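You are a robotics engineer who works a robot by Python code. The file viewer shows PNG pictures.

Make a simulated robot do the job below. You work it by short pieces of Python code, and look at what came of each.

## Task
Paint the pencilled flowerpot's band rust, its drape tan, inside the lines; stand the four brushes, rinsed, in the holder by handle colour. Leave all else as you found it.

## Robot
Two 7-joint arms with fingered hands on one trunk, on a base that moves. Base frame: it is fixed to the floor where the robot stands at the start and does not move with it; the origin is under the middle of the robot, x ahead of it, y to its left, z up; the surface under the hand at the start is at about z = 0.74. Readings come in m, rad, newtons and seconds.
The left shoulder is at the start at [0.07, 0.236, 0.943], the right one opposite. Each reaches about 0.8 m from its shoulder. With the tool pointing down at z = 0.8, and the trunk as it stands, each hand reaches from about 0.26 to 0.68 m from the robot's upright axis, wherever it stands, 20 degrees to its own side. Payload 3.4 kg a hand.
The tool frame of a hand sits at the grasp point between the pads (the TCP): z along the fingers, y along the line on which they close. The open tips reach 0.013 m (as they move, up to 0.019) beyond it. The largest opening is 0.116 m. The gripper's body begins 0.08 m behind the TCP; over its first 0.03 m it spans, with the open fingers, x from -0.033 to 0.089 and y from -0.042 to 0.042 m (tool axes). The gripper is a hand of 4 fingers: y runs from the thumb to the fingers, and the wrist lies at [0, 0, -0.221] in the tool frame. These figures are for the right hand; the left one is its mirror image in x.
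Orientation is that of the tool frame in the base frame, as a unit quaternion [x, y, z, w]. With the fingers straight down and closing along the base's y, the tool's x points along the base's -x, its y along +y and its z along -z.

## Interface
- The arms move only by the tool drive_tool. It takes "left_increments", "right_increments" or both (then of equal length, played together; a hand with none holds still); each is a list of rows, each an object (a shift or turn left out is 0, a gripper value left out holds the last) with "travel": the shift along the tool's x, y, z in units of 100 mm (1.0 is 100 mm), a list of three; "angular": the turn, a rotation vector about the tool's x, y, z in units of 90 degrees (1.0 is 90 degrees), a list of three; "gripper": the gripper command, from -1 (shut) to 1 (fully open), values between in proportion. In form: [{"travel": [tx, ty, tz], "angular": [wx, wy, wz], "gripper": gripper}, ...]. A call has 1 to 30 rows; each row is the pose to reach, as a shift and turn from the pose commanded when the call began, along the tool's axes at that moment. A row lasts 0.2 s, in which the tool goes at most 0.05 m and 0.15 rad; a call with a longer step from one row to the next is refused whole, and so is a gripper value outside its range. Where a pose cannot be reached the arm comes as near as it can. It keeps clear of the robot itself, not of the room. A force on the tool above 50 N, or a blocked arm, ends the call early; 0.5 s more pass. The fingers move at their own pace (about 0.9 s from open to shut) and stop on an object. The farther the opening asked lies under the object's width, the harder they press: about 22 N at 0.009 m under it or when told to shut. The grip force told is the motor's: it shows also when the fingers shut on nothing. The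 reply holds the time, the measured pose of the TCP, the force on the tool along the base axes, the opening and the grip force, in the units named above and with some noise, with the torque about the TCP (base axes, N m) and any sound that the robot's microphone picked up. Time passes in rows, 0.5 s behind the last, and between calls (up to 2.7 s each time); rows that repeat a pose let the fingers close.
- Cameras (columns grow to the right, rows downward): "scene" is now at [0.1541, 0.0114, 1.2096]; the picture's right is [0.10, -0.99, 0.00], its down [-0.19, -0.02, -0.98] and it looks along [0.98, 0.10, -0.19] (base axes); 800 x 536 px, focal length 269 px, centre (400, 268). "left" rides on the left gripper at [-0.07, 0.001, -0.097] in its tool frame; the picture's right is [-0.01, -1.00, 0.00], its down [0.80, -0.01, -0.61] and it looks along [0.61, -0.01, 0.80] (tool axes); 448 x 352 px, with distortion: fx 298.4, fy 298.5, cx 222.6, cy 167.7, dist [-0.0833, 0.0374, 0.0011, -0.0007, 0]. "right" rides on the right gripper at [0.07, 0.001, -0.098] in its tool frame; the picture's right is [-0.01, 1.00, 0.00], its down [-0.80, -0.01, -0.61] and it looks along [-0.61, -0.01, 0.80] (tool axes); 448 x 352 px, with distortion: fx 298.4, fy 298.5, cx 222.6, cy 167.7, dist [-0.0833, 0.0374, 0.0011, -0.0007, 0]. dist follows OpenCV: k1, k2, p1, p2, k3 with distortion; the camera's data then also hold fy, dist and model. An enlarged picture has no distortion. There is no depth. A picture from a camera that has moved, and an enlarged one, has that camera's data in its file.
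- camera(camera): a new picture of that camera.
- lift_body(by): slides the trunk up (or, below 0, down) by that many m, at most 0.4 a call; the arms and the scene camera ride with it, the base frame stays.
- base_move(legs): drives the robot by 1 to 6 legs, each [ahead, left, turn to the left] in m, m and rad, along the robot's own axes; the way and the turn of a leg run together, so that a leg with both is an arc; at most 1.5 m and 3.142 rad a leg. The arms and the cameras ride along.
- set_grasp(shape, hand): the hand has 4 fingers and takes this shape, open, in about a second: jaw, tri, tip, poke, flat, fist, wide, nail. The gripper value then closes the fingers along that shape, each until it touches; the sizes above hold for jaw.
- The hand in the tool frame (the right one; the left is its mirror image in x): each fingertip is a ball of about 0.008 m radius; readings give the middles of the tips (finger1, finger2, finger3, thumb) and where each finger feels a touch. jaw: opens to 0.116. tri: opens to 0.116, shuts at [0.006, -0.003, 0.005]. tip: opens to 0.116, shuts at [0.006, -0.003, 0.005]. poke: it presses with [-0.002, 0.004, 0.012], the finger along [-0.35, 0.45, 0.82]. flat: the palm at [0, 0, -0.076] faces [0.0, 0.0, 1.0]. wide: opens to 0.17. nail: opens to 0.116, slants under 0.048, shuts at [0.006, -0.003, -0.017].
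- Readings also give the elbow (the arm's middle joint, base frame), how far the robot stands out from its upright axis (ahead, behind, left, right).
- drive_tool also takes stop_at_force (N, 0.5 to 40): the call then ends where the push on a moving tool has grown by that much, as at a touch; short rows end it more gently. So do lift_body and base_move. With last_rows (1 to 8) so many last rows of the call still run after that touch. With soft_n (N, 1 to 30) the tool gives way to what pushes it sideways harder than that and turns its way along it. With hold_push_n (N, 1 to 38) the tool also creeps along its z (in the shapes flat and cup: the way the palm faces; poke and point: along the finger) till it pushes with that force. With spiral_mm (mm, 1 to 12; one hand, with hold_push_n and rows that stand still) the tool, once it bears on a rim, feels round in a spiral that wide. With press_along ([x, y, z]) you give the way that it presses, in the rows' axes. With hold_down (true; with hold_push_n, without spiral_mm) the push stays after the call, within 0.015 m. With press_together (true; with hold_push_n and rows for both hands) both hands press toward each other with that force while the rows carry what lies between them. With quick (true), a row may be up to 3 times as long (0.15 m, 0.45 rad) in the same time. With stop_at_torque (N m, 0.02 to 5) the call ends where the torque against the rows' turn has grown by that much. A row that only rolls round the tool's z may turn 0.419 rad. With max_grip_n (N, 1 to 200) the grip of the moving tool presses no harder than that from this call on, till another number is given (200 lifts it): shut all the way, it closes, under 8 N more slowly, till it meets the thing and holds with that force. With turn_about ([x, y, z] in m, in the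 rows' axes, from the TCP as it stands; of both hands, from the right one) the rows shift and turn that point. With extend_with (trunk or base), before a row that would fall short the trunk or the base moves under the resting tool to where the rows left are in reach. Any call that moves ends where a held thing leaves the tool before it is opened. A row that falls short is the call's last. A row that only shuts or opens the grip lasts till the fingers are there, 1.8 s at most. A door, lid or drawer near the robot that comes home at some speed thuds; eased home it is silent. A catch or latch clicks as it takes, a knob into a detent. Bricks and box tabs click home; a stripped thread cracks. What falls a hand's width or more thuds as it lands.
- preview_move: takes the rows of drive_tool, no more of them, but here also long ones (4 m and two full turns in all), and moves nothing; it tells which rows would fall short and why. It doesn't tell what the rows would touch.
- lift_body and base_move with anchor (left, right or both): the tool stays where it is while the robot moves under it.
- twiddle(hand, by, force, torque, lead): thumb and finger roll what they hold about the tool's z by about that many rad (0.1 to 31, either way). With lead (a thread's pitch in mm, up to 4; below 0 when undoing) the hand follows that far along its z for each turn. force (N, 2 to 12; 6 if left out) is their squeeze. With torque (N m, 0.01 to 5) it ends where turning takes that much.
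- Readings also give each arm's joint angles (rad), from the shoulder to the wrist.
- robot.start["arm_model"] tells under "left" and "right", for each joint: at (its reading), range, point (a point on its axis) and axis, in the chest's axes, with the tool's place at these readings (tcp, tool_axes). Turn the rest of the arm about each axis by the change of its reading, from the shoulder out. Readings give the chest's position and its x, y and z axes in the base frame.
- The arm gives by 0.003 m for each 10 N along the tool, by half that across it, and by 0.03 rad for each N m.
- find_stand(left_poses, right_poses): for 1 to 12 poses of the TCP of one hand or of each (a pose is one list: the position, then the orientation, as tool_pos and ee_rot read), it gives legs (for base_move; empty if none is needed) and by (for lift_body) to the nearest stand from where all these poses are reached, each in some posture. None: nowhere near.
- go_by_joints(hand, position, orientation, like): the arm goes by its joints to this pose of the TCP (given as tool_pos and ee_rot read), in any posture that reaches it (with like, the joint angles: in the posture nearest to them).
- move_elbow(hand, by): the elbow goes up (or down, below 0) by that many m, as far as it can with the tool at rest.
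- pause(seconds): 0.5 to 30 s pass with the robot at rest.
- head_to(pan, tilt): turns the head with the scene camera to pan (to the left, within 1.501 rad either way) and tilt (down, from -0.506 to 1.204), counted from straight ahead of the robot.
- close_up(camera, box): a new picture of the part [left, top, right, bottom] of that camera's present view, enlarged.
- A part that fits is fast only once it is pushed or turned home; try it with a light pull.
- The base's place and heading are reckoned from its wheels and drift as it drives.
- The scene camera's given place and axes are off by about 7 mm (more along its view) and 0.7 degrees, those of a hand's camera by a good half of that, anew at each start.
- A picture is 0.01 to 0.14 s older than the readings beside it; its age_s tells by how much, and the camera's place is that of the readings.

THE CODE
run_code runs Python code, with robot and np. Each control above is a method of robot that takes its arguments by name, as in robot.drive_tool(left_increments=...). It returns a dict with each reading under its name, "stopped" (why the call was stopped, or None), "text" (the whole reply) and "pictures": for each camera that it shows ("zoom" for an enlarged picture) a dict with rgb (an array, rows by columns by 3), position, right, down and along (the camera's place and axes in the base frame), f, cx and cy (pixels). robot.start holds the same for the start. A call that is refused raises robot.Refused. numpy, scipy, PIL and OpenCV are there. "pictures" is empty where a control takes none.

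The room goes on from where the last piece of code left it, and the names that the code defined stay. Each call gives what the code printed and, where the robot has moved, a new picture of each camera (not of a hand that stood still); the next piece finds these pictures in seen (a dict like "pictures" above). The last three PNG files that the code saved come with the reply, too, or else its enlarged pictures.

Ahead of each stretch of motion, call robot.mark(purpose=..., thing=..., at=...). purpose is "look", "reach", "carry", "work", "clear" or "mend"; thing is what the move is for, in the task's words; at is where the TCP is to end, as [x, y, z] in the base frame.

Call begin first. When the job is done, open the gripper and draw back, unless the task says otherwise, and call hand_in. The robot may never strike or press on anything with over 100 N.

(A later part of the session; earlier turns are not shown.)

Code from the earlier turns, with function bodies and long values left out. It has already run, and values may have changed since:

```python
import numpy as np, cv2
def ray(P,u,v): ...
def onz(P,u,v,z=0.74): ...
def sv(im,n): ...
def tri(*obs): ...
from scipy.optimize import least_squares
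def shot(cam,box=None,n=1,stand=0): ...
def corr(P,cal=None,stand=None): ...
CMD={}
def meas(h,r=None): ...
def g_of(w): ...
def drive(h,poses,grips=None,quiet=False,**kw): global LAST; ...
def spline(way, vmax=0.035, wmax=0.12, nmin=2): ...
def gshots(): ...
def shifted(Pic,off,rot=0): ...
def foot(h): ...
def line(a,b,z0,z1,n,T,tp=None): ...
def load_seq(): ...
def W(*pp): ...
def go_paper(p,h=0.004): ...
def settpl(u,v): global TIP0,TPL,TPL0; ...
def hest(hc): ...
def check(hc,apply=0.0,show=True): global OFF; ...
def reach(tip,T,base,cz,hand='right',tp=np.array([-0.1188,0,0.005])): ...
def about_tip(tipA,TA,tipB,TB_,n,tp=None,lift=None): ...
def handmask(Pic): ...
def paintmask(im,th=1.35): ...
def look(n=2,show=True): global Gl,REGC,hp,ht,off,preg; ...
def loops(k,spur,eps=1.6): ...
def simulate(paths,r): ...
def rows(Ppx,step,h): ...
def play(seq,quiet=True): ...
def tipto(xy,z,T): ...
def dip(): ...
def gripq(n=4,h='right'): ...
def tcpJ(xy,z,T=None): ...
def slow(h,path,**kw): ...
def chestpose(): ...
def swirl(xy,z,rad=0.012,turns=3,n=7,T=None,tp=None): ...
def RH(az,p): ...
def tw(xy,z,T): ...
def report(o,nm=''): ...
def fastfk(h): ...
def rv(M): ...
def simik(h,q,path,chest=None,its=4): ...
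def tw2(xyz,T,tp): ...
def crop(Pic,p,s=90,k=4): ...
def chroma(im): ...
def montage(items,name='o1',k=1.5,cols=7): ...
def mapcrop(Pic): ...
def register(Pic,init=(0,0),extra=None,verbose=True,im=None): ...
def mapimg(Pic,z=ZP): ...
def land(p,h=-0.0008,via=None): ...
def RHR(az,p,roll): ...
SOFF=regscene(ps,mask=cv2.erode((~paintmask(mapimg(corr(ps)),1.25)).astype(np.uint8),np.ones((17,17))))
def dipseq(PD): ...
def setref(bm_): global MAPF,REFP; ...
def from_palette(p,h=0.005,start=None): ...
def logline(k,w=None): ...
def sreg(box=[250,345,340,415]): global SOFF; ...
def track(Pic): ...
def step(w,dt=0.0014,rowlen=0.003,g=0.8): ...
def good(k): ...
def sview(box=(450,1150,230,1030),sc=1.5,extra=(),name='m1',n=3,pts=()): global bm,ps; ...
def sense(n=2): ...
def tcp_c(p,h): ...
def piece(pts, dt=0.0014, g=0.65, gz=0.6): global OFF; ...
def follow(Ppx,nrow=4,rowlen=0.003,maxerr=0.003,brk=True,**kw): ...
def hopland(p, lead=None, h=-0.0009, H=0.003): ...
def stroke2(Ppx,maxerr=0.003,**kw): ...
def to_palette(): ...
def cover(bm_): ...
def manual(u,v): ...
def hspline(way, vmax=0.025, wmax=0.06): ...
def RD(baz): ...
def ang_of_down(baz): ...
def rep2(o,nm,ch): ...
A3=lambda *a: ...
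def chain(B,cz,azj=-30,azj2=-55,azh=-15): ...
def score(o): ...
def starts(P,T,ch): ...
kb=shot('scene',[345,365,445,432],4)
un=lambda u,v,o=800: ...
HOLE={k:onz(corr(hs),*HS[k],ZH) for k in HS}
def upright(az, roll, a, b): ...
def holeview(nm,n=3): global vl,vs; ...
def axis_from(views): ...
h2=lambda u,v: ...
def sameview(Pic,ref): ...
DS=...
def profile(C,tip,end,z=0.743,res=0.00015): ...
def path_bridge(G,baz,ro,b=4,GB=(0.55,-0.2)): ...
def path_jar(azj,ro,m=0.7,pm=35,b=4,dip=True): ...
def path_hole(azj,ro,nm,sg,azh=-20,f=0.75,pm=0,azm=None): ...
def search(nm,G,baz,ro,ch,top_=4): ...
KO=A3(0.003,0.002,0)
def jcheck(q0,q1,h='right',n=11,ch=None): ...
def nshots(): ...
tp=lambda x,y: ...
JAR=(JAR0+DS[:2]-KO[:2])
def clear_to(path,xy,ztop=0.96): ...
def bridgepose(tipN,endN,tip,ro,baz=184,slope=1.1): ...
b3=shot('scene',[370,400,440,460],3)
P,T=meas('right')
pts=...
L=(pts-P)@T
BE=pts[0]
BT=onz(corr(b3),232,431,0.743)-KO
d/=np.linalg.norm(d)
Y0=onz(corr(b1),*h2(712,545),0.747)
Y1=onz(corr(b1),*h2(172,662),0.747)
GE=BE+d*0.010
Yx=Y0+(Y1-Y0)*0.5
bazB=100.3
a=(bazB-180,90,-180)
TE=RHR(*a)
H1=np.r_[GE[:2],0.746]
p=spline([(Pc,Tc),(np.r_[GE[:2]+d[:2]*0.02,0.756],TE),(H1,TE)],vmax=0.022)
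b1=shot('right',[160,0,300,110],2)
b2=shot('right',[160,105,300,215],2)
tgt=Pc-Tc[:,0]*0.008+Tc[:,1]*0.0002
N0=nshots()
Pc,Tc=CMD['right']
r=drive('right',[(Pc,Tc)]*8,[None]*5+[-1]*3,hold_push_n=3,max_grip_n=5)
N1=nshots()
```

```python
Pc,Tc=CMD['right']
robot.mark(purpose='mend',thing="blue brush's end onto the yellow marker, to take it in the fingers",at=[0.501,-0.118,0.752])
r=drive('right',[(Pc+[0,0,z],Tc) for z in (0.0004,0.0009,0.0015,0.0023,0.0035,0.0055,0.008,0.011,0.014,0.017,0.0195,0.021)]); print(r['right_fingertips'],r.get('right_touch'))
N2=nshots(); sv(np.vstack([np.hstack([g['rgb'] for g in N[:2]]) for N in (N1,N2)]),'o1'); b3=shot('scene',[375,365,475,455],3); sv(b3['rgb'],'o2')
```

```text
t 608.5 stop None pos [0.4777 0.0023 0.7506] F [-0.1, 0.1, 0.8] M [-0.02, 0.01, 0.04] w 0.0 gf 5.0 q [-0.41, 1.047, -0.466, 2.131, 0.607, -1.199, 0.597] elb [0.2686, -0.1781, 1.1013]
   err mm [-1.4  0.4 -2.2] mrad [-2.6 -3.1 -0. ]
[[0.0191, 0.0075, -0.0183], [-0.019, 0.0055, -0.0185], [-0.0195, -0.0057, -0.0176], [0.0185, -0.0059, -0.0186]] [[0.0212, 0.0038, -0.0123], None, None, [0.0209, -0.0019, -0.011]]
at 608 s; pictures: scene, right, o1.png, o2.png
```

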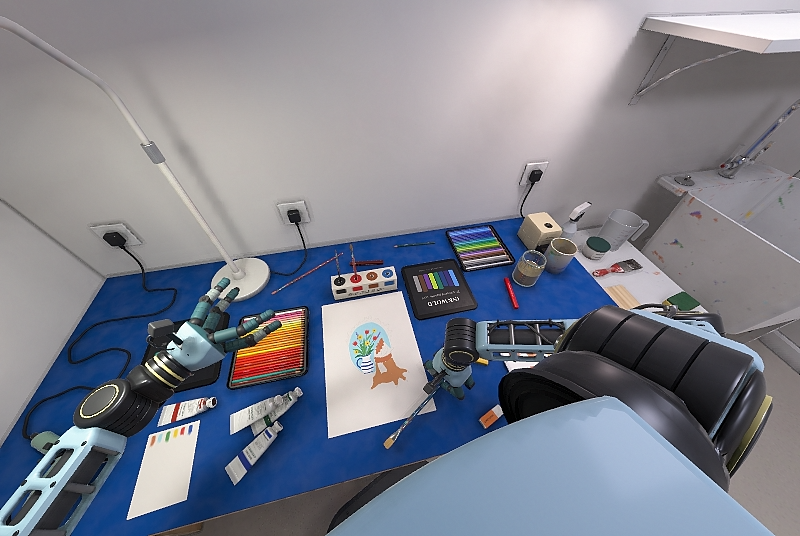

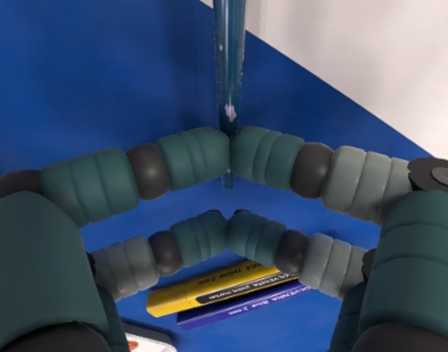

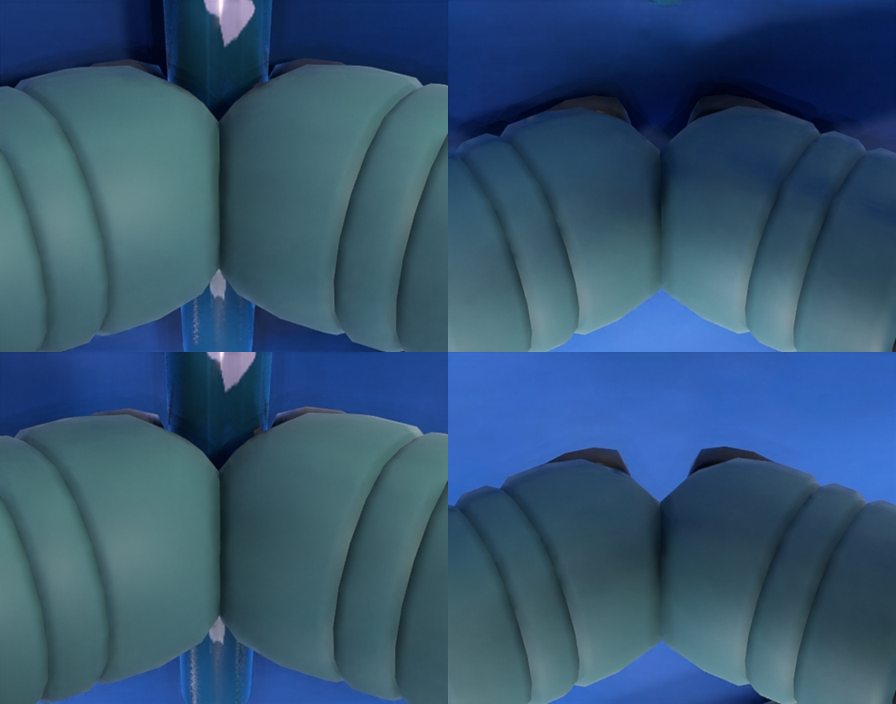

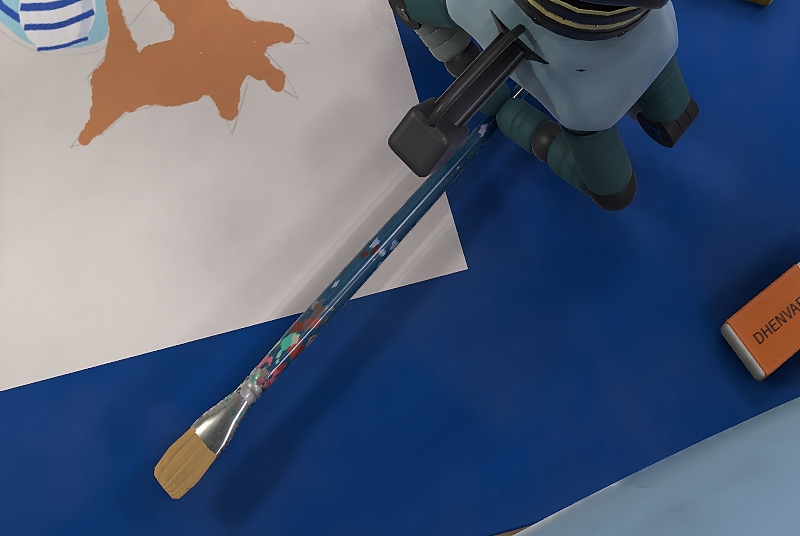

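```python
P,T=meas('right'); C=corr(b3); C['position']=C['position']-KO; o,dd=ray(C,166,483); o=T.T@(o-P); dd=T.T@dd
for x in (0.205,0.209,0.213): X=o+dd*(x-o[0])/dd[0]; print(X.round(4),(P+T@X).round(4))
print('by y', o+dd*(0.002-o[1])/dd[1])
b2=shot('right',[160,0,300,110],2); sv(cv2.resize(np.hstack([b1['rgb'],b2['rgb']]),None,fx=2,fy=2,interpolation=cv2.INTER_CUBIC),'o1')
```

```text
[ 0.205  -0.0007 -0.0191] [0.4414 0.204  0.7705]
[ 0.209  -0.0077 -0.077 ] [0.4338 0.2065 0.8284]
[ 0.213  -0.0147 -0.1348] [0.4262 0.2089 0.8863]
by y [0.20343051 0.002      0.00364554]
at 608 s; pictures: o1.png
```

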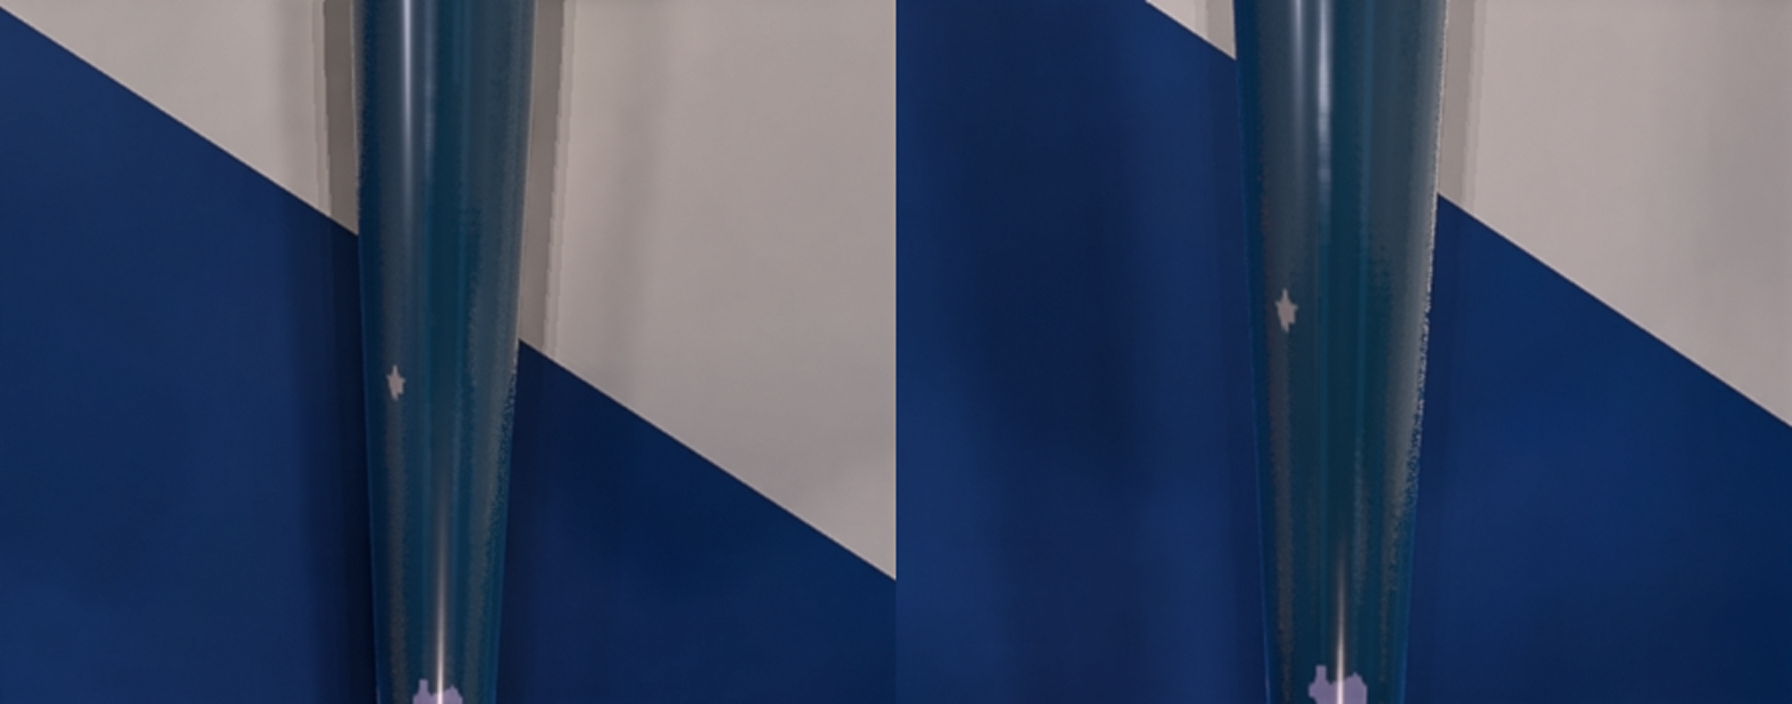

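```python
Pc,Tc=CMD['right']; bias=meas('right')[0]-Pc; cT=A3(0.035,0.001,-0.0105); am=(bazB-180,86,-180); TM=RHR(*am)
PM=A3(0.4941,-0.084,0.758)-TM@cT; print(PM); CMD['right']=(Pc,TE)
p=hspline([(Pc,a),(PM+np.r_[d[:2]*0.055,0.007]-bias*0.7,(a[0],88.5,-180)),(PM+[0,0,0.004]-bias*0.7,am)],vmax=0.009,wmax=0.03); print(len(p))
r=slow('right',p); print(r['right_fingertips'],r.get('right_touch'))
b2=shot('right',[130,0,330,157],2); sv(cv2.resize(b2['rgb'],None,fx=2,fy=2,interpolation=cv2.INTER_CUBIC),'o1'); b3=shot('scene',[400,335,500,425],3); sv(b3['rgb'],'o2')
```

```text
[ 0.49948991 -0.11925153  0.74996705]
16
t 612.0 stop None pos [ 0.5004 -0.1214  0.755 ] F [0.1, -0.8, 0.5] M [-0.03, 0.02, 0.01] w 0.0 gf 5.1 q [-0.55, 1.33, -0.298, 1.96, 0.859, -0.941, 0.452] elb [0.2869, -0.2126, 1.176]
   err mm [-0.1 -1.9 -0.5] mrad [ 4.7 -2.  -6.8]
[[0.0191, 0.0075, -0.0183], [-0.019, 0.0055, -0.0185], [-0.0195, -0.0057, -0.0176], [0.0185, -0.0059, -0.0186]] [[0.0208, 0.0028, -0.0112], None, None, [0.0206, -0.0018, -0.0116]]
at 612 s; pictures: scene, right, o1.png, o2.png
```

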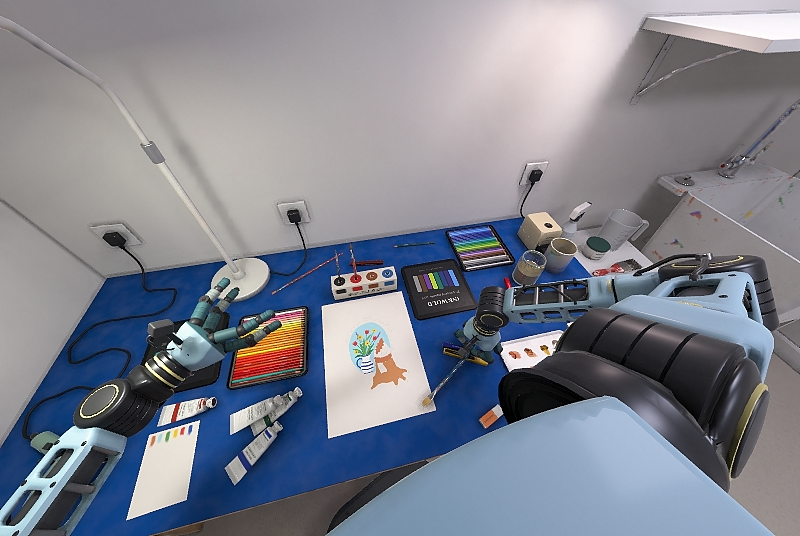

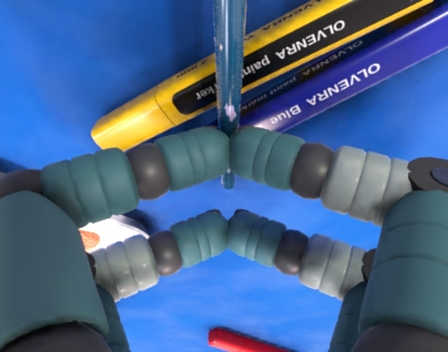

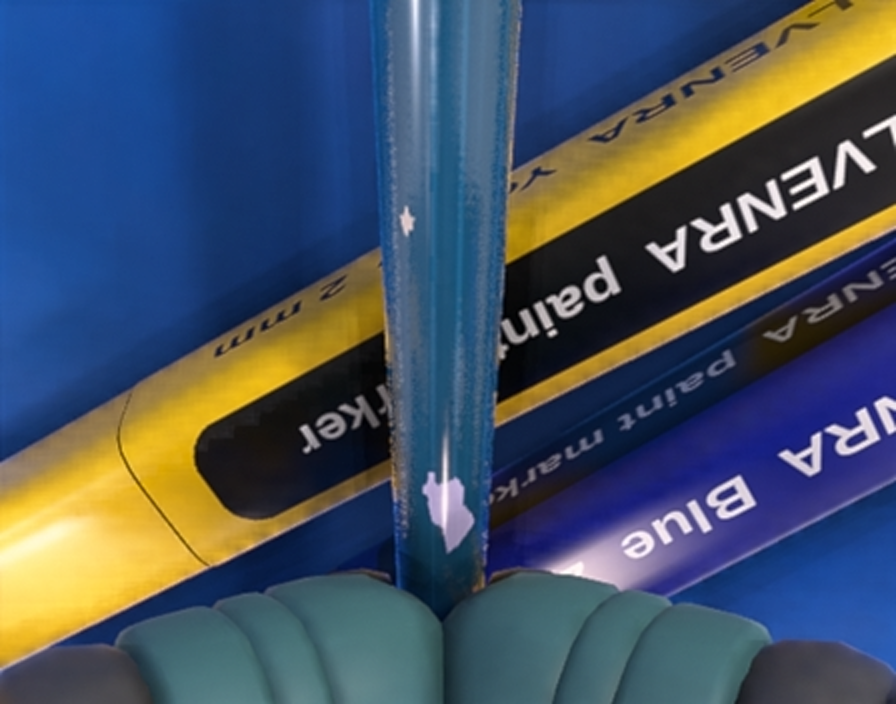

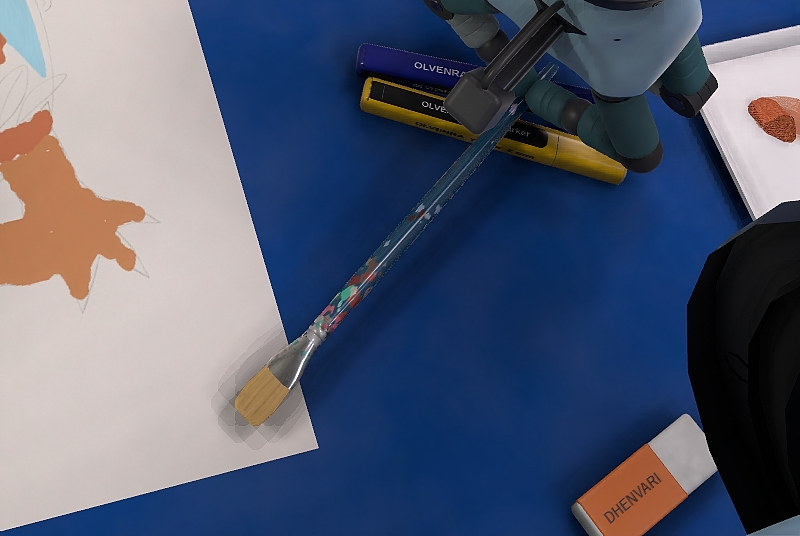

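```python
Pc,Tc=CMD['right']; P1=Pc-[0,0,0.0045]; g=g_of(0.022)
r=drive('right',[(Pc-[0,0,z],Tc) for z in (0.0015,0.0033,0.0045,0.0045)]+[(P1,Tc)]*2,[None]*4+[g,g]); print(r.get('sound'),r['stopped'])
P,T=meas('right'); G2_=P+T[:,0]*(0.209-0.115); P2=np.r_[G2_[:2],0.776]
robot.mark(purpose='reach',thing='the propped blue brush',at=[float(P2[0]),float(P2[1]),0.757])
aj=(bazB-180,84.5,-180); TJw=RHR(*aj); P1=CMD['right'][0]
r=drive('right',spline([(P1,Tc),(P1+[-0.002,0.01,0.018],Tc),(P2,TJw)],vmax=0.025),quiet=True)
r=robot.set_grasp(shape='jaw',hand='right'); LAST=r
r=drive('right',[(P2-[0,0,z],TJw) for z in (0,0,0.002,0.006,0.008)],g_of(0.017)); print(r['right_fingertips'])
b1=shot('right',[150,180,310,306],2); b2=shot('right',[150,0,310,126],2); b3=shot('scene',[400,335,500,425],3); sv(b3['rgb'],'o2')
sv(cv2.resize(np.hstack([b1['rgb'],b2['rgb']]),None,fx=2,fy=2,interpolation=cv2.INTER_CUBIC),'o1')
```

```text
t 614.8 stop None pos [ 0.5005 -0.1171  0.7516] F [0.0, 0.3, -0.7] M [0.01, -0.02, -0.01] w 0.0227 gf 0.0 q [-0.534, 1.311, -0.307, 1.953, 0.846, -0.951, 0.447] elb [0.2887, -0.2097, 1.1675]
   err mm [0.  2.4 0.6] mrad [ 3.1 -0.8 -6.9]
None None
t 620.4 stop None pos [ 0.4833 -0.025   0.7664] F [-1.2, -0.4, -0.3] M [0.02, 0.01, -0.01] w 0.0166 gf 0.0 q [-0.424, 1.112, -0.442, 2.173, 0.567, -1.251, 0.648] elb [0.2745, -0.1895, 1.1206]
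   err mm [-1.1 -0.3 -1.6] mrad [ 3.6  1.5 -6.9]
[[0.0192, 0.0166, 0.0042], [-0.019, 0.0166, 0.005], [-0.0189, -0.0171, 0.0055], [0.0194, -0.0173, 0.0052]]
at 620 s; pictures: scene, right, o2.png, o1.png
```

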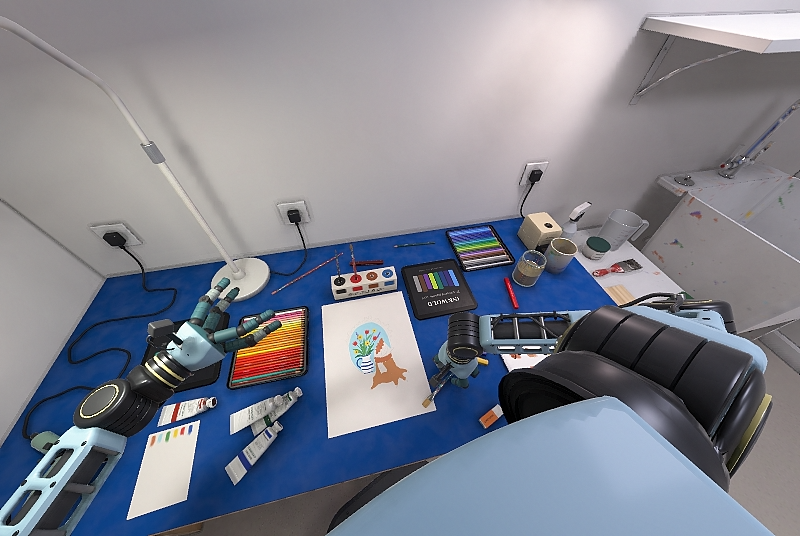

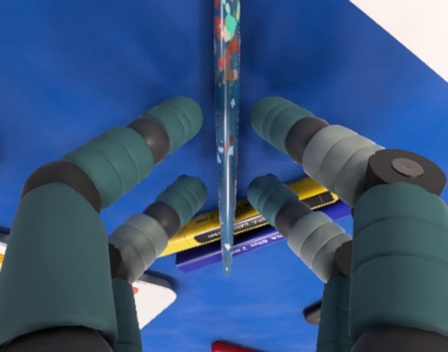

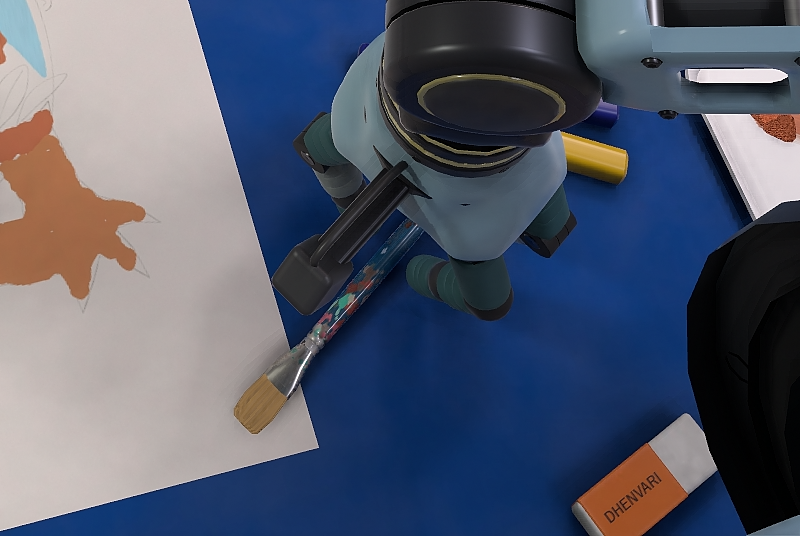

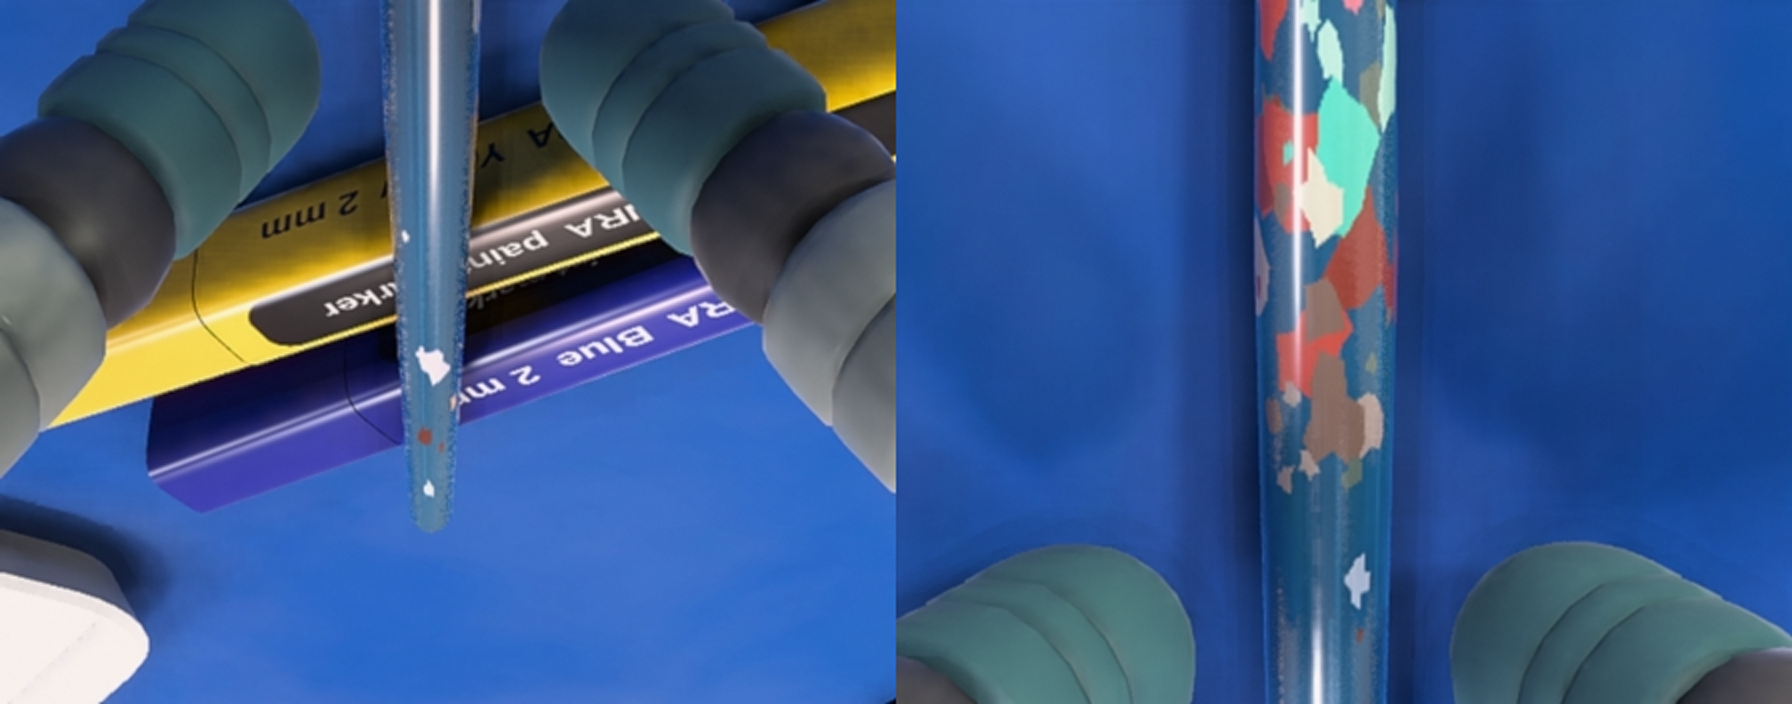

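```python
P,T=meas('right'); b1o=shot('right',[150,170,310,296],1)
def tray(Pic,u,v):
    o,dd=ray(corr(Pic),u,v); return T.T@(o-P),T.T@dd
def at_z(Pic,u,v,z): o,dd=tray(Pic,u,v); return o+dd*(z-o[2])/dd[2]
# earlier hover: axis at tool z 0.027 (flat on the desk); spot heights above the axis
F=[('cream',b2,(1345-896,290),b2,(1322-896,200),0.0043),('star',b2,(1379-896,612),b2,(1358-896,580),0.0038),('lilac',b1o,(453,379),b1,(432,365),0.0036),('red',b1o,(445,447),b1,(425,436),0.003),('dot',b1o,(448,496),b1,(429,488),0.0028)]
S0=np.array([at_z(f[1],*h2(*f[2]),0.027-f[5])[0] for f in F]); print(S0.round(4))
def resid(x):
    out=[]
    for f,s_ in zip(F,S0):
        o,dd=tray(f[3],*h2(*f[4])); xx=s_+x[0]; zz=x[1]+x[2]*xx-f[5]; out.append((o[0]+dd[0]*(zz-o[2])/dd[2]-xx)*1000)
    return np.array(out)
s=least_squares(resid,[0.01,0.01,0.0]); print(s.x,s.fun.round(2)); print(np.sqrt(np.diag(np.linalg.pinv(s.jac.T@s.jac)))*0.3)
for x in (0.1,0.019,0,-0.019,-0.056): print(x,(P+T@A3(x,0,s.x[1]+s.x[2]*x))[2].round(4))
s2=least_squares(lambda x:np.r_[resid(x)/0.3,((P+T@A3(0.095,0,x[1]+x[2]*0.095))[2]-0.7432)/0.001,((P+T@A3(-0.056,0,x[1]-x[2]*0.056))[2]-0.758)/0.0012],s.x); print(s2.x,s2.fun.round(1))
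for x in (0.095,0.019,0,-0.019,-0.056): print(x,(P+T@A3(x,0,s2.x[1]+s2.x[2]*x))[2].round(4))
Ly=np.array([at_z(b1,*h2(431,520),0.012),at_z(b1,*h2(430,20),0.012),at_z(b2,*h2(1327-896,690),0.012),at_z(b2,*h2(1326-896,20),0.012)]); print(Ly.round(4))
```

```text
[ 0.0383  0.0131 -0.0741 -0.087  -0.0967]
[ 0.00894481  0.01409538 -0.00395108] [ 0.03 -0.05  0.01  0.08 -0.08]
[0.00065213 0.00135632 0.01181516]
0.1 0.7436
0.019 0.7507
0 0.7524
-0.019 0.754
-0.056 0.7573
[ 0.00883092  0.01438035 -0.00123711] [ 0.2 -0.3 -0.   0.3 -0.1  0.3 -0.7]
0.095 0.7435
0.019 0.7504
0 0.7521
-0.019 0.7538
-0.056 0.7572
[[-0.0946  0.0006  0.012 ]
 [-0.0198  0.0004  0.012 ]
 [ 0.0122  0.0005  0.012 ]
 [ 0.0566  0.0003  0.012 ]]
at 620 s; pictures: 1954_zoom.png
```

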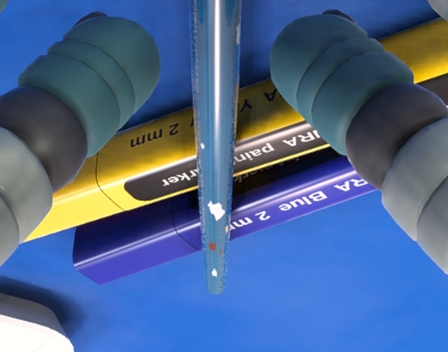

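```python
Pc,Tc=CMD['right']; P1=Pc+Tc@A3(-0.004,0.0004,0.0094)
r=drive('right',[(Pc+(P1-Pc)*s_,Tc) for s_ in (0.2,0.5,0.78,0.94,1,1)],stop_at_force=2.5); print(r['right_fingertips'])
P2,T2=meas('right'); print('moved (tool)',(T.T@(P2-P)*1000).round(1))
G0=gshots(); sv(np.hstack([g['rgb'] for g in G0]),'o1')
```

```text
t 621.9 stop None pos [ 0.4849 -0.0297  0.7581] F [-0.5, 0.1, 0.1] M [0.02, 0.02, -0.01] w 0.0166 gf 0.0 q [-0.415, 1.098, -0.45, 2.138, 0.564, -1.23, 0.628] elb [0.2727, -0.1852, 1.1185]
   err mm [-0.7 -0.3 -0.9] mrad [ 3.6  1.5 -6.9]
[[0.0192, 0.0166, 0.0042], [-0.019, 0.0166, 0.005], [-0.0189, -0.0171, 0.0055], [0.0194, -0.0173, 0.0052]]
moved (tool) [-4.1  0.8  8.7]
at 622 s; pictures: scene, right, o1.png
```

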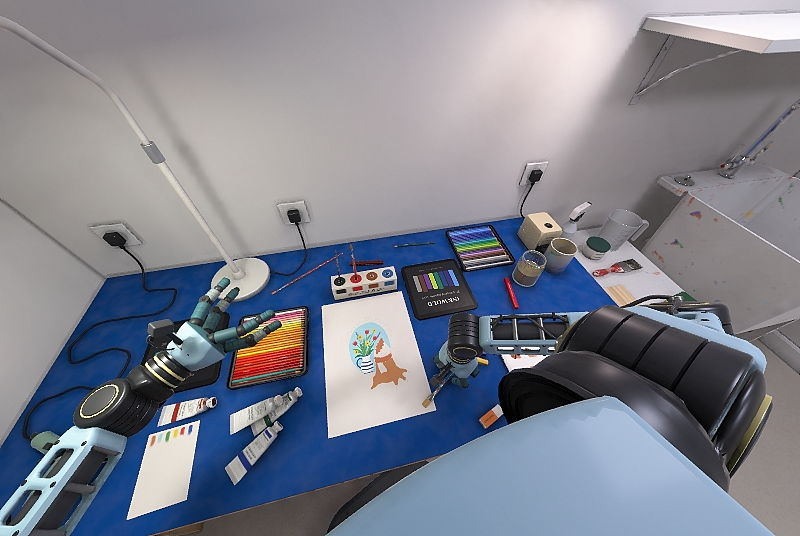

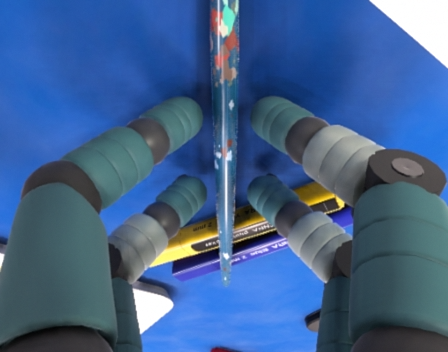

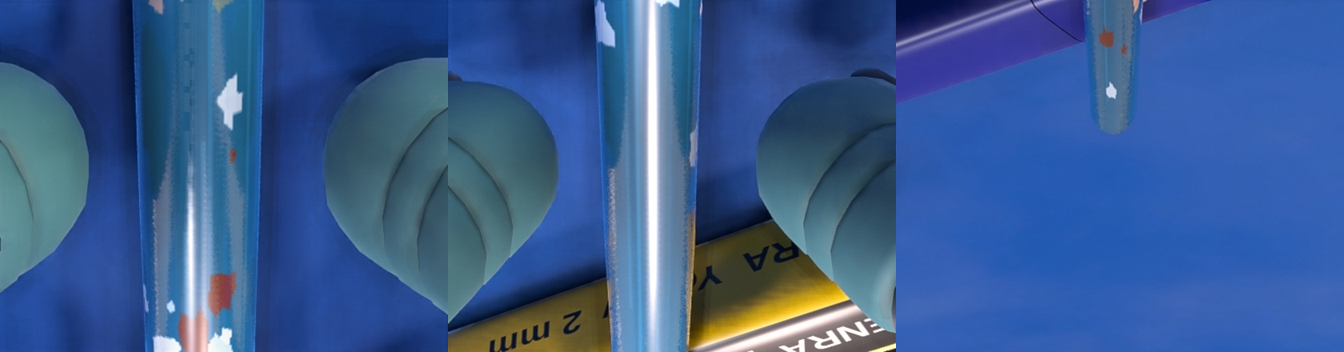

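```python
Pc,Tc=CMD['right']; P1=Pc+Tc@A3(0,-0.0003,0.0008)
r=drive('right',[(P1,Tc)]*4,[None,-1,-1,-1],max_grip_n=3.5); print(r['right_fingertips'],r.get('right_touch')); gripq()
G1=gshots(); sv(np.vstack([np.hstack([g['rgb'] for g in G]) for G in (G0,G1)]),'o1')
```

```text
t 623.3 stop None pos [ 0.4861 -0.0289  0.7576] F [0.0, -0.1, 0.6] M [0.03, 0.0, 0.0] w 0.0037 gf 3.3 q [-0.414, 1.094, -0.454, 2.133, 0.562, -1.229, 0.627] elb [0.274, -0.1827, 1.1167]
   err mm [ 0.7  0.7 -0.6] mrad [ 3.6  1.5 -6.9]
[[0.0191, 0.0125, 0.0049], [-0.0196, 0.0107, 0.005], [-0.0193, -0.0103, 0.0043], [0.0194, -0.0093, 0.0051]] [[0.0182, 0.0064, 0.0044], [-0.0184, 0.0047, 0.0052], [-0.0189, -0.0037, 0.0041], [0.0187, -0.0028, 0.0051]]
w 0.0037 z offsets mm [np.float64(-0.5), np.float64(0.2), np.float64(-0.2), np.float64(0.0)] tips y [ 12.5  10.7 -10.3  -9.3]
at 623 s; pictures: scene, right, o1.png
```

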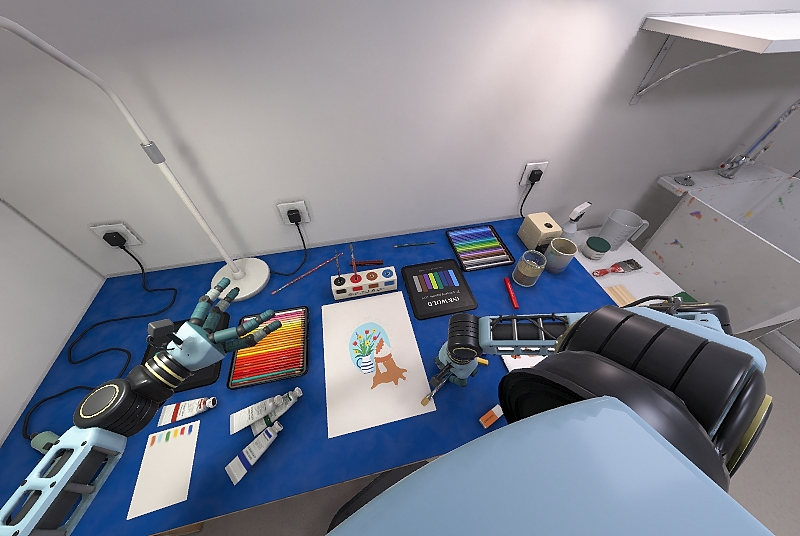

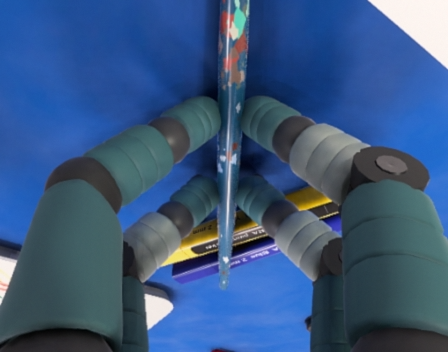

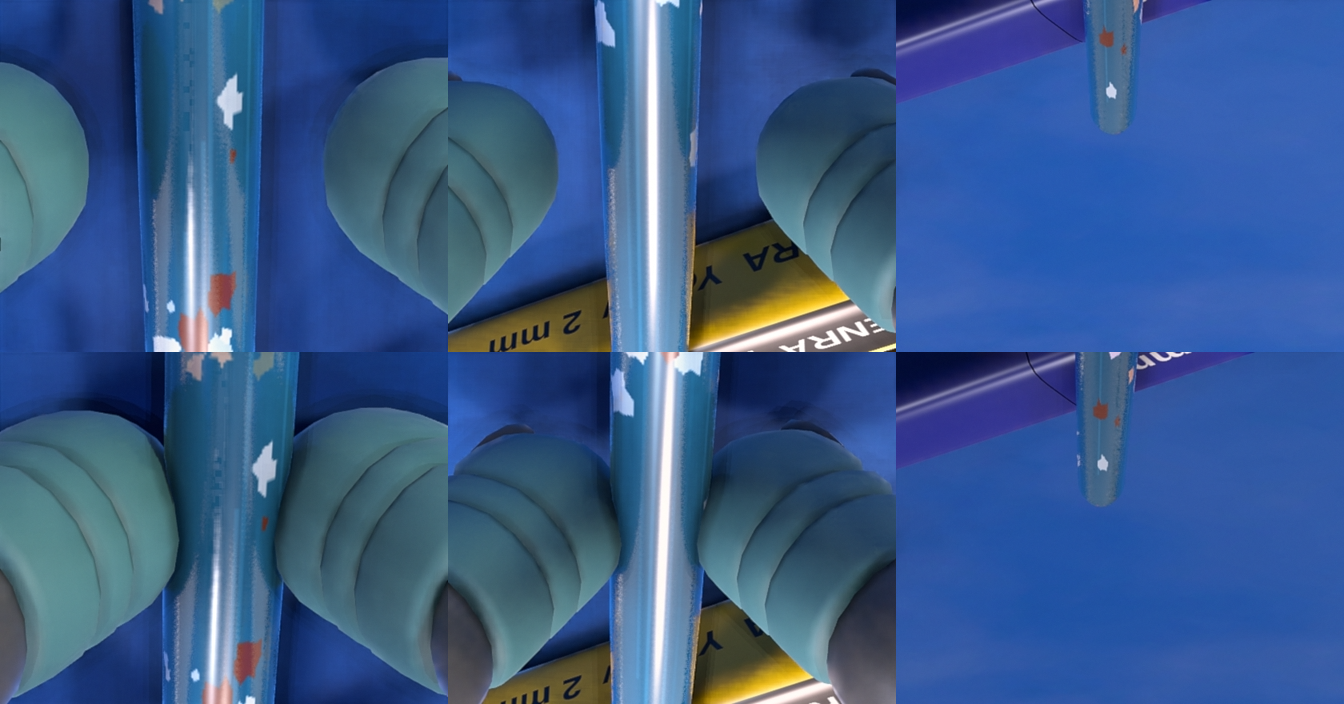

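```python
Pc,Tc=CMD['right']
robot.mark(purpose='carry',thing='blue brush to the water jar',at=[0.586,-0.444,0.975])
r=drive('right',[(Pc+[0.1*z,0,z],Tc) for z in (0.0015,0.005,0.011,0.018,0.024)]); gripq()
G2=gshots(); sv(np.vstack([np.hstack([g['rgb'] for g in G]) for G in (G1,G2)]),'o1')
tipT=A3(0.115,0.0052,0.0045); endT=A3(-0.0955,-0.0015,0.0045); q0=LAST['right_joint angles']; Pc,Tc=CMD['right']; ch=chestpose(); res=[]
def bluepaths(azj,az1,p1_,az2,p2_,sg,pm2,azm):
    j=(azj,0,-180); PJ=tcpJ(JAR,0.862,RHR(*j))
    pa=hspline([(Pc,aj),(A3(0.525,-0.15,0.865),(az1,p1_,-180)),(A3(0.565,-0.31,0.955),(az2,p2_,-180)),(PJ,j)],vmax=0.026,wmax=0.06)
    pb=hspline([(PJ,j),(PJ-[0,0,0.1],j),(PJ,j)]); hh=(-20,0,-180+sg*180); PH=HOLE['blue']-KO+[0,0,0.012]-RHR(*hh)@endT
    pc=hspline([(PJ,j),(A3(0.70,-0.2,0.985),(azm,pm2,-180+sg*135)),(PH+[-0.04,0.0,0.035],(-20,0,hh[2]-sg*2)),(PH,hh),(PH-[0,0,0.065],hh)],vmax=0.026,wmax=0.06)
    return pa,pb,pc
for azj in (-25,-35,-50,-65):
  for az1,p1_,az2,p2_ in ((-60,70,-40,35),(-45,75,-25,45),(-30,80,-10,45),(-70,55,-55,20),(-20,80,0,40)):
    pa,pb,pc=bluepaths(azj,az1,p1_,az2,p2_,1,0,-30); o1=simik('right',q0,pa,ch,its=3); o2=simik('right',o1[-1][0],pb,ch,its=3); s1,s2=score(o1),score(o2)
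    if min(s1,s2)<0.05: continue
    for sg in (1,-1):
      for pm2,azm in ((0,-30),(15,-30),(0,0)):
        pc=bluepaths(azj,az1,p1_,az2,p2_,sg,pm2,azm)[2]; o3=simik('right',o2[-1][0],pc,ch,its=3); s3=score(o3)
        res.append((min(s1,s2,s3),(azj,az1,p1_,az2,p2_,sg,pm2,azm),np.round([s1,s2,s3],2),o1[-1][0].round(2),o3[-1][0].round(2),len(pa),len(pc)))
res.sort(key=lambda x:-x[0])
for x in res[:10]: print(*x[1:])
```

```text
t 624.8 stop None pos [ 0.4875 -0.0288  0.7811] F [-0.7, -0.6, 0.3] M [0.0, 0.01, 0.03] w 0.0045 gf 3.9 q [-0.435, 1.154, -0.408, 2.208, 0.609, -1.262, 0.656] elb [0.2765, -0.1935, 1.1292]
   err mm [-0.3  0.8 -1.1] mrad [ 3.6  1.5 -6.9]
w 0.0045 z offsets mm [np.float64(0.3), np.float64(-1.0), np.float64(0.7), np.float64(0.1)] tips y [ 12.5  10.7 -10.3 -10.3]
(-35, -60, 70, -40, 35, -1, 0, -30) [0.21 0.4  0.35] [ 0.03  1.68 -1.31  1.46 -0.97 -1.2   1.59] [ 0.43  0.64 -1.22  1.2  -1.12 -1.12 -2.41] 32 59
(-35, -60, 70, -40, 35, -1, 15, -30) [0.21 0.4  0.27] [ 0.03  1.68 -1.31  1.46 -0.97 -1.2   1.59] [ 0.3   0.59 -0.98  1.2  -1.27 -1.02 -2.46] 32 61
(-35, -60, 70, -40, 35, -1, 0, 0) [0.21 0.4  0.29] [ 0.03  1.68 -1.31  1.46 -0.97 -1.2   1.59] [ 0.4   0.63 -1.16  1.2  -1.15 -1.1  -2.42] 32 61
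(-65, -60, 70, -40, 35, -1, 0, -30) [0.2  0.4  0.34] [ 0.09  1.59 -1.09  1.62 -0.36 -1.37  1.02] [ 0.42  0.64 -1.19  1.2  -1.14 -1.11 -2.42] 34 60
(-65, -60, 70, -40, 35, -1, 15, -30) [0.2  0.4  0.27] [ 0.09  1.59 -1.09  1.62 -0.36 -1.37  1.02] [ 0.31  0.59 -0.98  1.2  -1.27 -1.02 -2.46] 34 63
(-65, -60, 70, -40, 35, -1, 0, 0) [0.2  0.4  0.28] [ 0.09  1.59 -1.09  1.62 -0.36 -1.37  1.02] [ 0.35  0.61 -1.07  1.2  -1.21 -1.06 -2.44] 34 71
(-50, -60, 70, -40, 35, -1, 0, -30) [0.2  0.4  0.34] [ 0.05  1.67 -1.21  1.59 -0.63 -1.25  1.29] [ 0.42  0.64 -1.19  1.2  -1.13 -1.11 -2.42] 32 60
(-50, -60, 70, -40, 35, -1, 15, -30) [0.2  0.4  0.26] [ 0.05  1.67 -1.21  1.59 -0.63 -1.25  1.29] [ 0.3   0.59 -0.97  1.2  -1.28 -1.01 -2.46] 32 62
(-50, -60, 70, -40, 35, -1, 0, 0) [0.2  0.4  0.28] [ 0.05  1.67 -1.21  1.59 -0.63 -1.25  1.29] [ 0.38  0.62 -1.11  1.2  -1.19 -1.08 -2.43] 32 65
(-25, -60, 70, -40, 35, -1, 0, -30) [0.19 0.38 0.36] [ 0.01  1.65 -1.34  1.3  -1.2  -1.21  1.79] [ 0.44  0.65 -1.23  1.2  -1.11 -1.13 -2.41] 32 59
at 625 s; pictures: scene, right, o1.png
```

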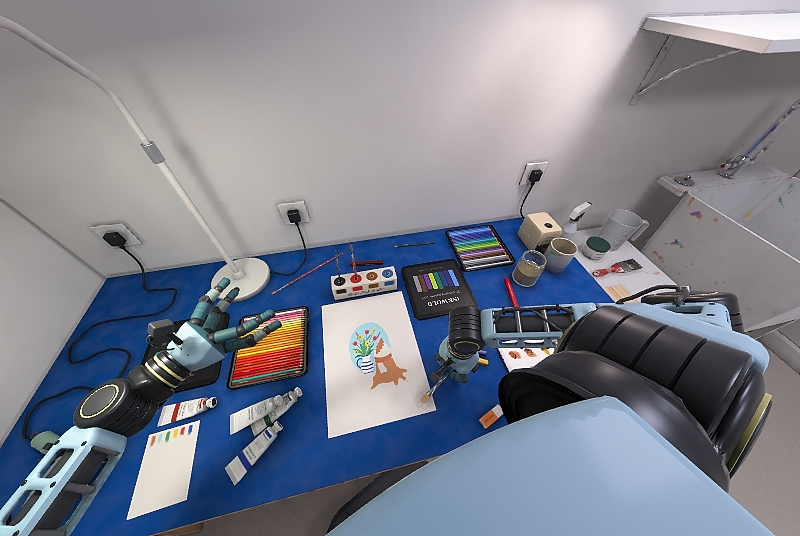

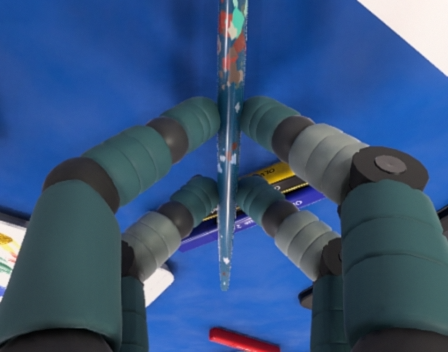

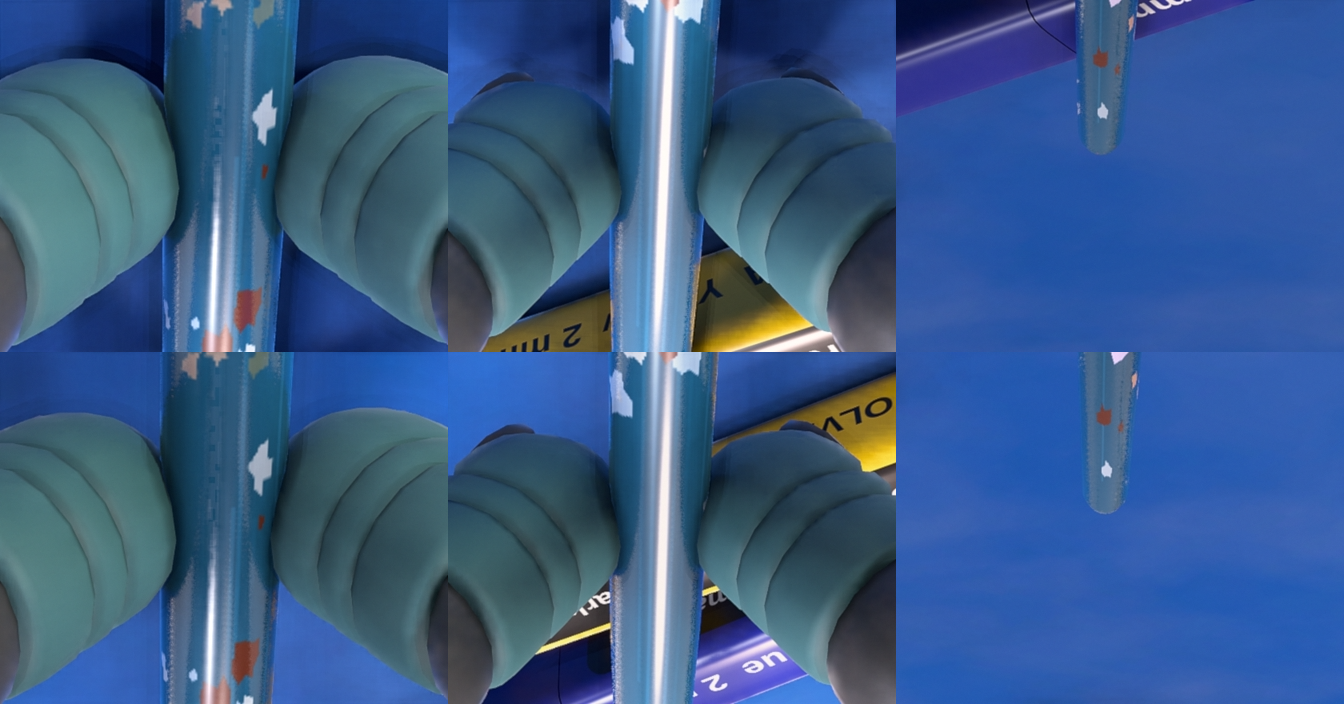

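```python
print(Pc,aj,JAR,tipT,endT)
pa,pb,pc=bluepaths(-35,-60,70,-40,35,-1,0,-30)
camT=np.array([0.089,0,-0.098])
for P,T in pa: print((P).round(3),'tip',(P+T@tipT).round(3),'end',(P+T@endT).round(3),'cam',(P+T@camT).round(3))
```

```text
[ 0.48775688 -0.02956849  0.78223034] (-79.7, 84.5, -180) [ 0.58588468 -0.4439467 ] [0.115  0.0052 0.0045] [-0.0955 -0.0015  0.0045]
[ 0.489 -0.035  0.786] tip [0.472 0.078 0.769] end [ 0.506 -0.129  0.791] cam [0.47  0.062 0.874]
[ 0.493 -0.047  0.795] tip [0.472 0.065 0.776] end [ 0.514 -0.14   0.802] cam [0.47  0.051 0.881]
[ 0.499 -0.064  0.807] tip [0.472 0.046 0.785] end [ 0.524 -0.156  0.818] cam [0.47  0.035 0.89 ]
[ 0.505 -0.082  0.819] tip [0.472 0.026 0.793] end [ 0.534 -0.171  0.833] cam [0.47  0.018 0.899]
[ 0.51  -0.098  0.831] tip [0.473 0.006 0.801] end [ 0.544 -0.186  0.848] cam [0.469 0.002 0.907]
[ 0.515 -0.115  0.842] tip [ 0.474 -0.013  0.808] end [ 0.553 -0.2    0.863] cam [ 0.468 -0.014  0.914]
[ 0.52  -0.131  0.853] tip [ 0.475 -0.032  0.815] end [ 0.561 -0.214  0.877] cam [ 0.467 -0.03   0.92 ]
[ 0.524 -0.146  0.863] tip [ 0.476 -0.051  0.82 ] end [ 0.568 -0.227  0.89 ] cam [ 0.467 -0.045  0.926]
[ 0.528 -0.161  0.872] tip [ 0.477 -0.069  0.825] end [ 0.574 -0.239  0.903] cam [ 0.466 -0.06   0.93 ]
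[ 0.532 -0.176  0.882] tip [ 0.479 -0.087  0.83 ] end [ 0.58  -0.251  0.917] cam [ 0.465 -0.075  0.934]
[ 0.536 -0.19   0.891] tip [ 0.482 -0.106  0.834] end [ 0.586 -0.261  0.93 ] cam [ 0.464 -0.09   0.938]
[ 0.54  -0.204  0.9  ] tip [ 0.484 -0.124  0.839] end [ 0.591 -0.272  0.944] cam [ 0.463 -0.104  0.941]
[ 0.544 -0.217  0.909] tip [ 0.488 -0.142  0.843] end [ 0.596 -0.282  0.957] cam [ 0.462 -0.119  0.943]
[ 0.548 -0.23   0.918] tip [ 0.491 -0.159  0.847] end [ 0.6   -0.291  0.97 ] cam [ 0.461 -0.134  0.945]
[ 0.551 -0.244  0.926] tip [ 0.495 -0.177  0.85 ] end [ 0.603 -0.301  0.982] cam [ 0.461 -0.149  0.946]
[ 0.554 -0.257  0.933] tip [ 0.5   -0.195  0.853] end [ 0.606 -0.31   0.994] cam [ 0.461 -0.164  0.946]
[ 0.557 -0.27   0.94 ] tip [ 0.504 -0.212  0.855] end [ 0.608 -0.319  1.004] cam [ 0.461 -0.179  0.946]
[ 0.56  -0.283  0.946] tip [ 0.509 -0.23   0.857] end [ 0.609 -0.328  1.014] cam [ 0.462 -0.194  0.944]
[ 0.563 -0.296  0.951] tip [ 0.515 -0.247  0.858] end [ 0.609 -0.338  1.023] cam [ 0.463 -0.209  0.942]
[ 0.565 -0.309  0.955] tip [ 0.52  -0.264  0.858] end [ 0.609 -0.348  1.03 ] cam [ 0.464 -0.224  0.939]
[ 0.567 -0.322  0.958] tip [ 0.526 -0.282  0.858] end [ 0.608 -0.358  1.036] cam [ 0.466 -0.239  0.935]
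[ 0.569 -0.335  0.961] tip [ 0.531 -0.299  0.858] end [ 0.607 -0.368  1.042] cam [ 0.468 -0.255  0.931]
[ 0.57  -0.348  0.964] tip [ 0.537 -0.316  0.859] end [ 0.605 -0.377  1.048] cam [ 0.47  -0.27   0.926]
[ 0.572 -0.361  0.967] tip [ 0.544 -0.333  0.859] end [ 0.603 -0.387  1.054] cam [ 0.473 -0.286  0.922]
[ 0.574 -0.374  0.97 ] tip [ 0.55  -0.35   0.859] end [ 0.601 -0.397  1.058] cam [ 0.476 -0.302  0.917]
[ 0.575 -0.388  0.972] tip [ 0.557 -0.368  0.86 ] end [ 0.598 -0.406  1.063] cam [ 0.479 -0.318  0.913]
[ 0.576 -0.4    0.974] tip [ 0.563 -0.385  0.86 ] end [ 0.595 -0.416  1.066] cam [ 0.483 -0.334  0.908]
[ 0.577 -0.413  0.975] tip [ 0.57  -0.402  0.861] end [ 0.592 -0.426  1.069] cam [ 0.487 -0.349  0.902]
[ 0.578 -0.426  0.976] tip [ 0.576 -0.419  0.861] end [ 0.588 -0.435  1.071] cam [ 0.492 -0.365  0.897]
[ 0.579 -0.437  0.977] tip [ 0.582 -0.433  0.862] end [ 0.585 -0.443  1.072] cam [ 0.496 -0.379  0.892]
[ 0.579 -0.443  0.977] tip [ 0.585 -0.441  0.862] end [ 0.583 -0.448  1.072] cam [ 0.498 -0.387  0.889]
[ 0.579 -0.446  0.977] tip [ 0.586 -0.444  0.862] end [ 0.582 -0.449  1.072] cam [ 0.499 -0.389  0.888]
at 625 s; pictures: none, as the robot has not moved
```

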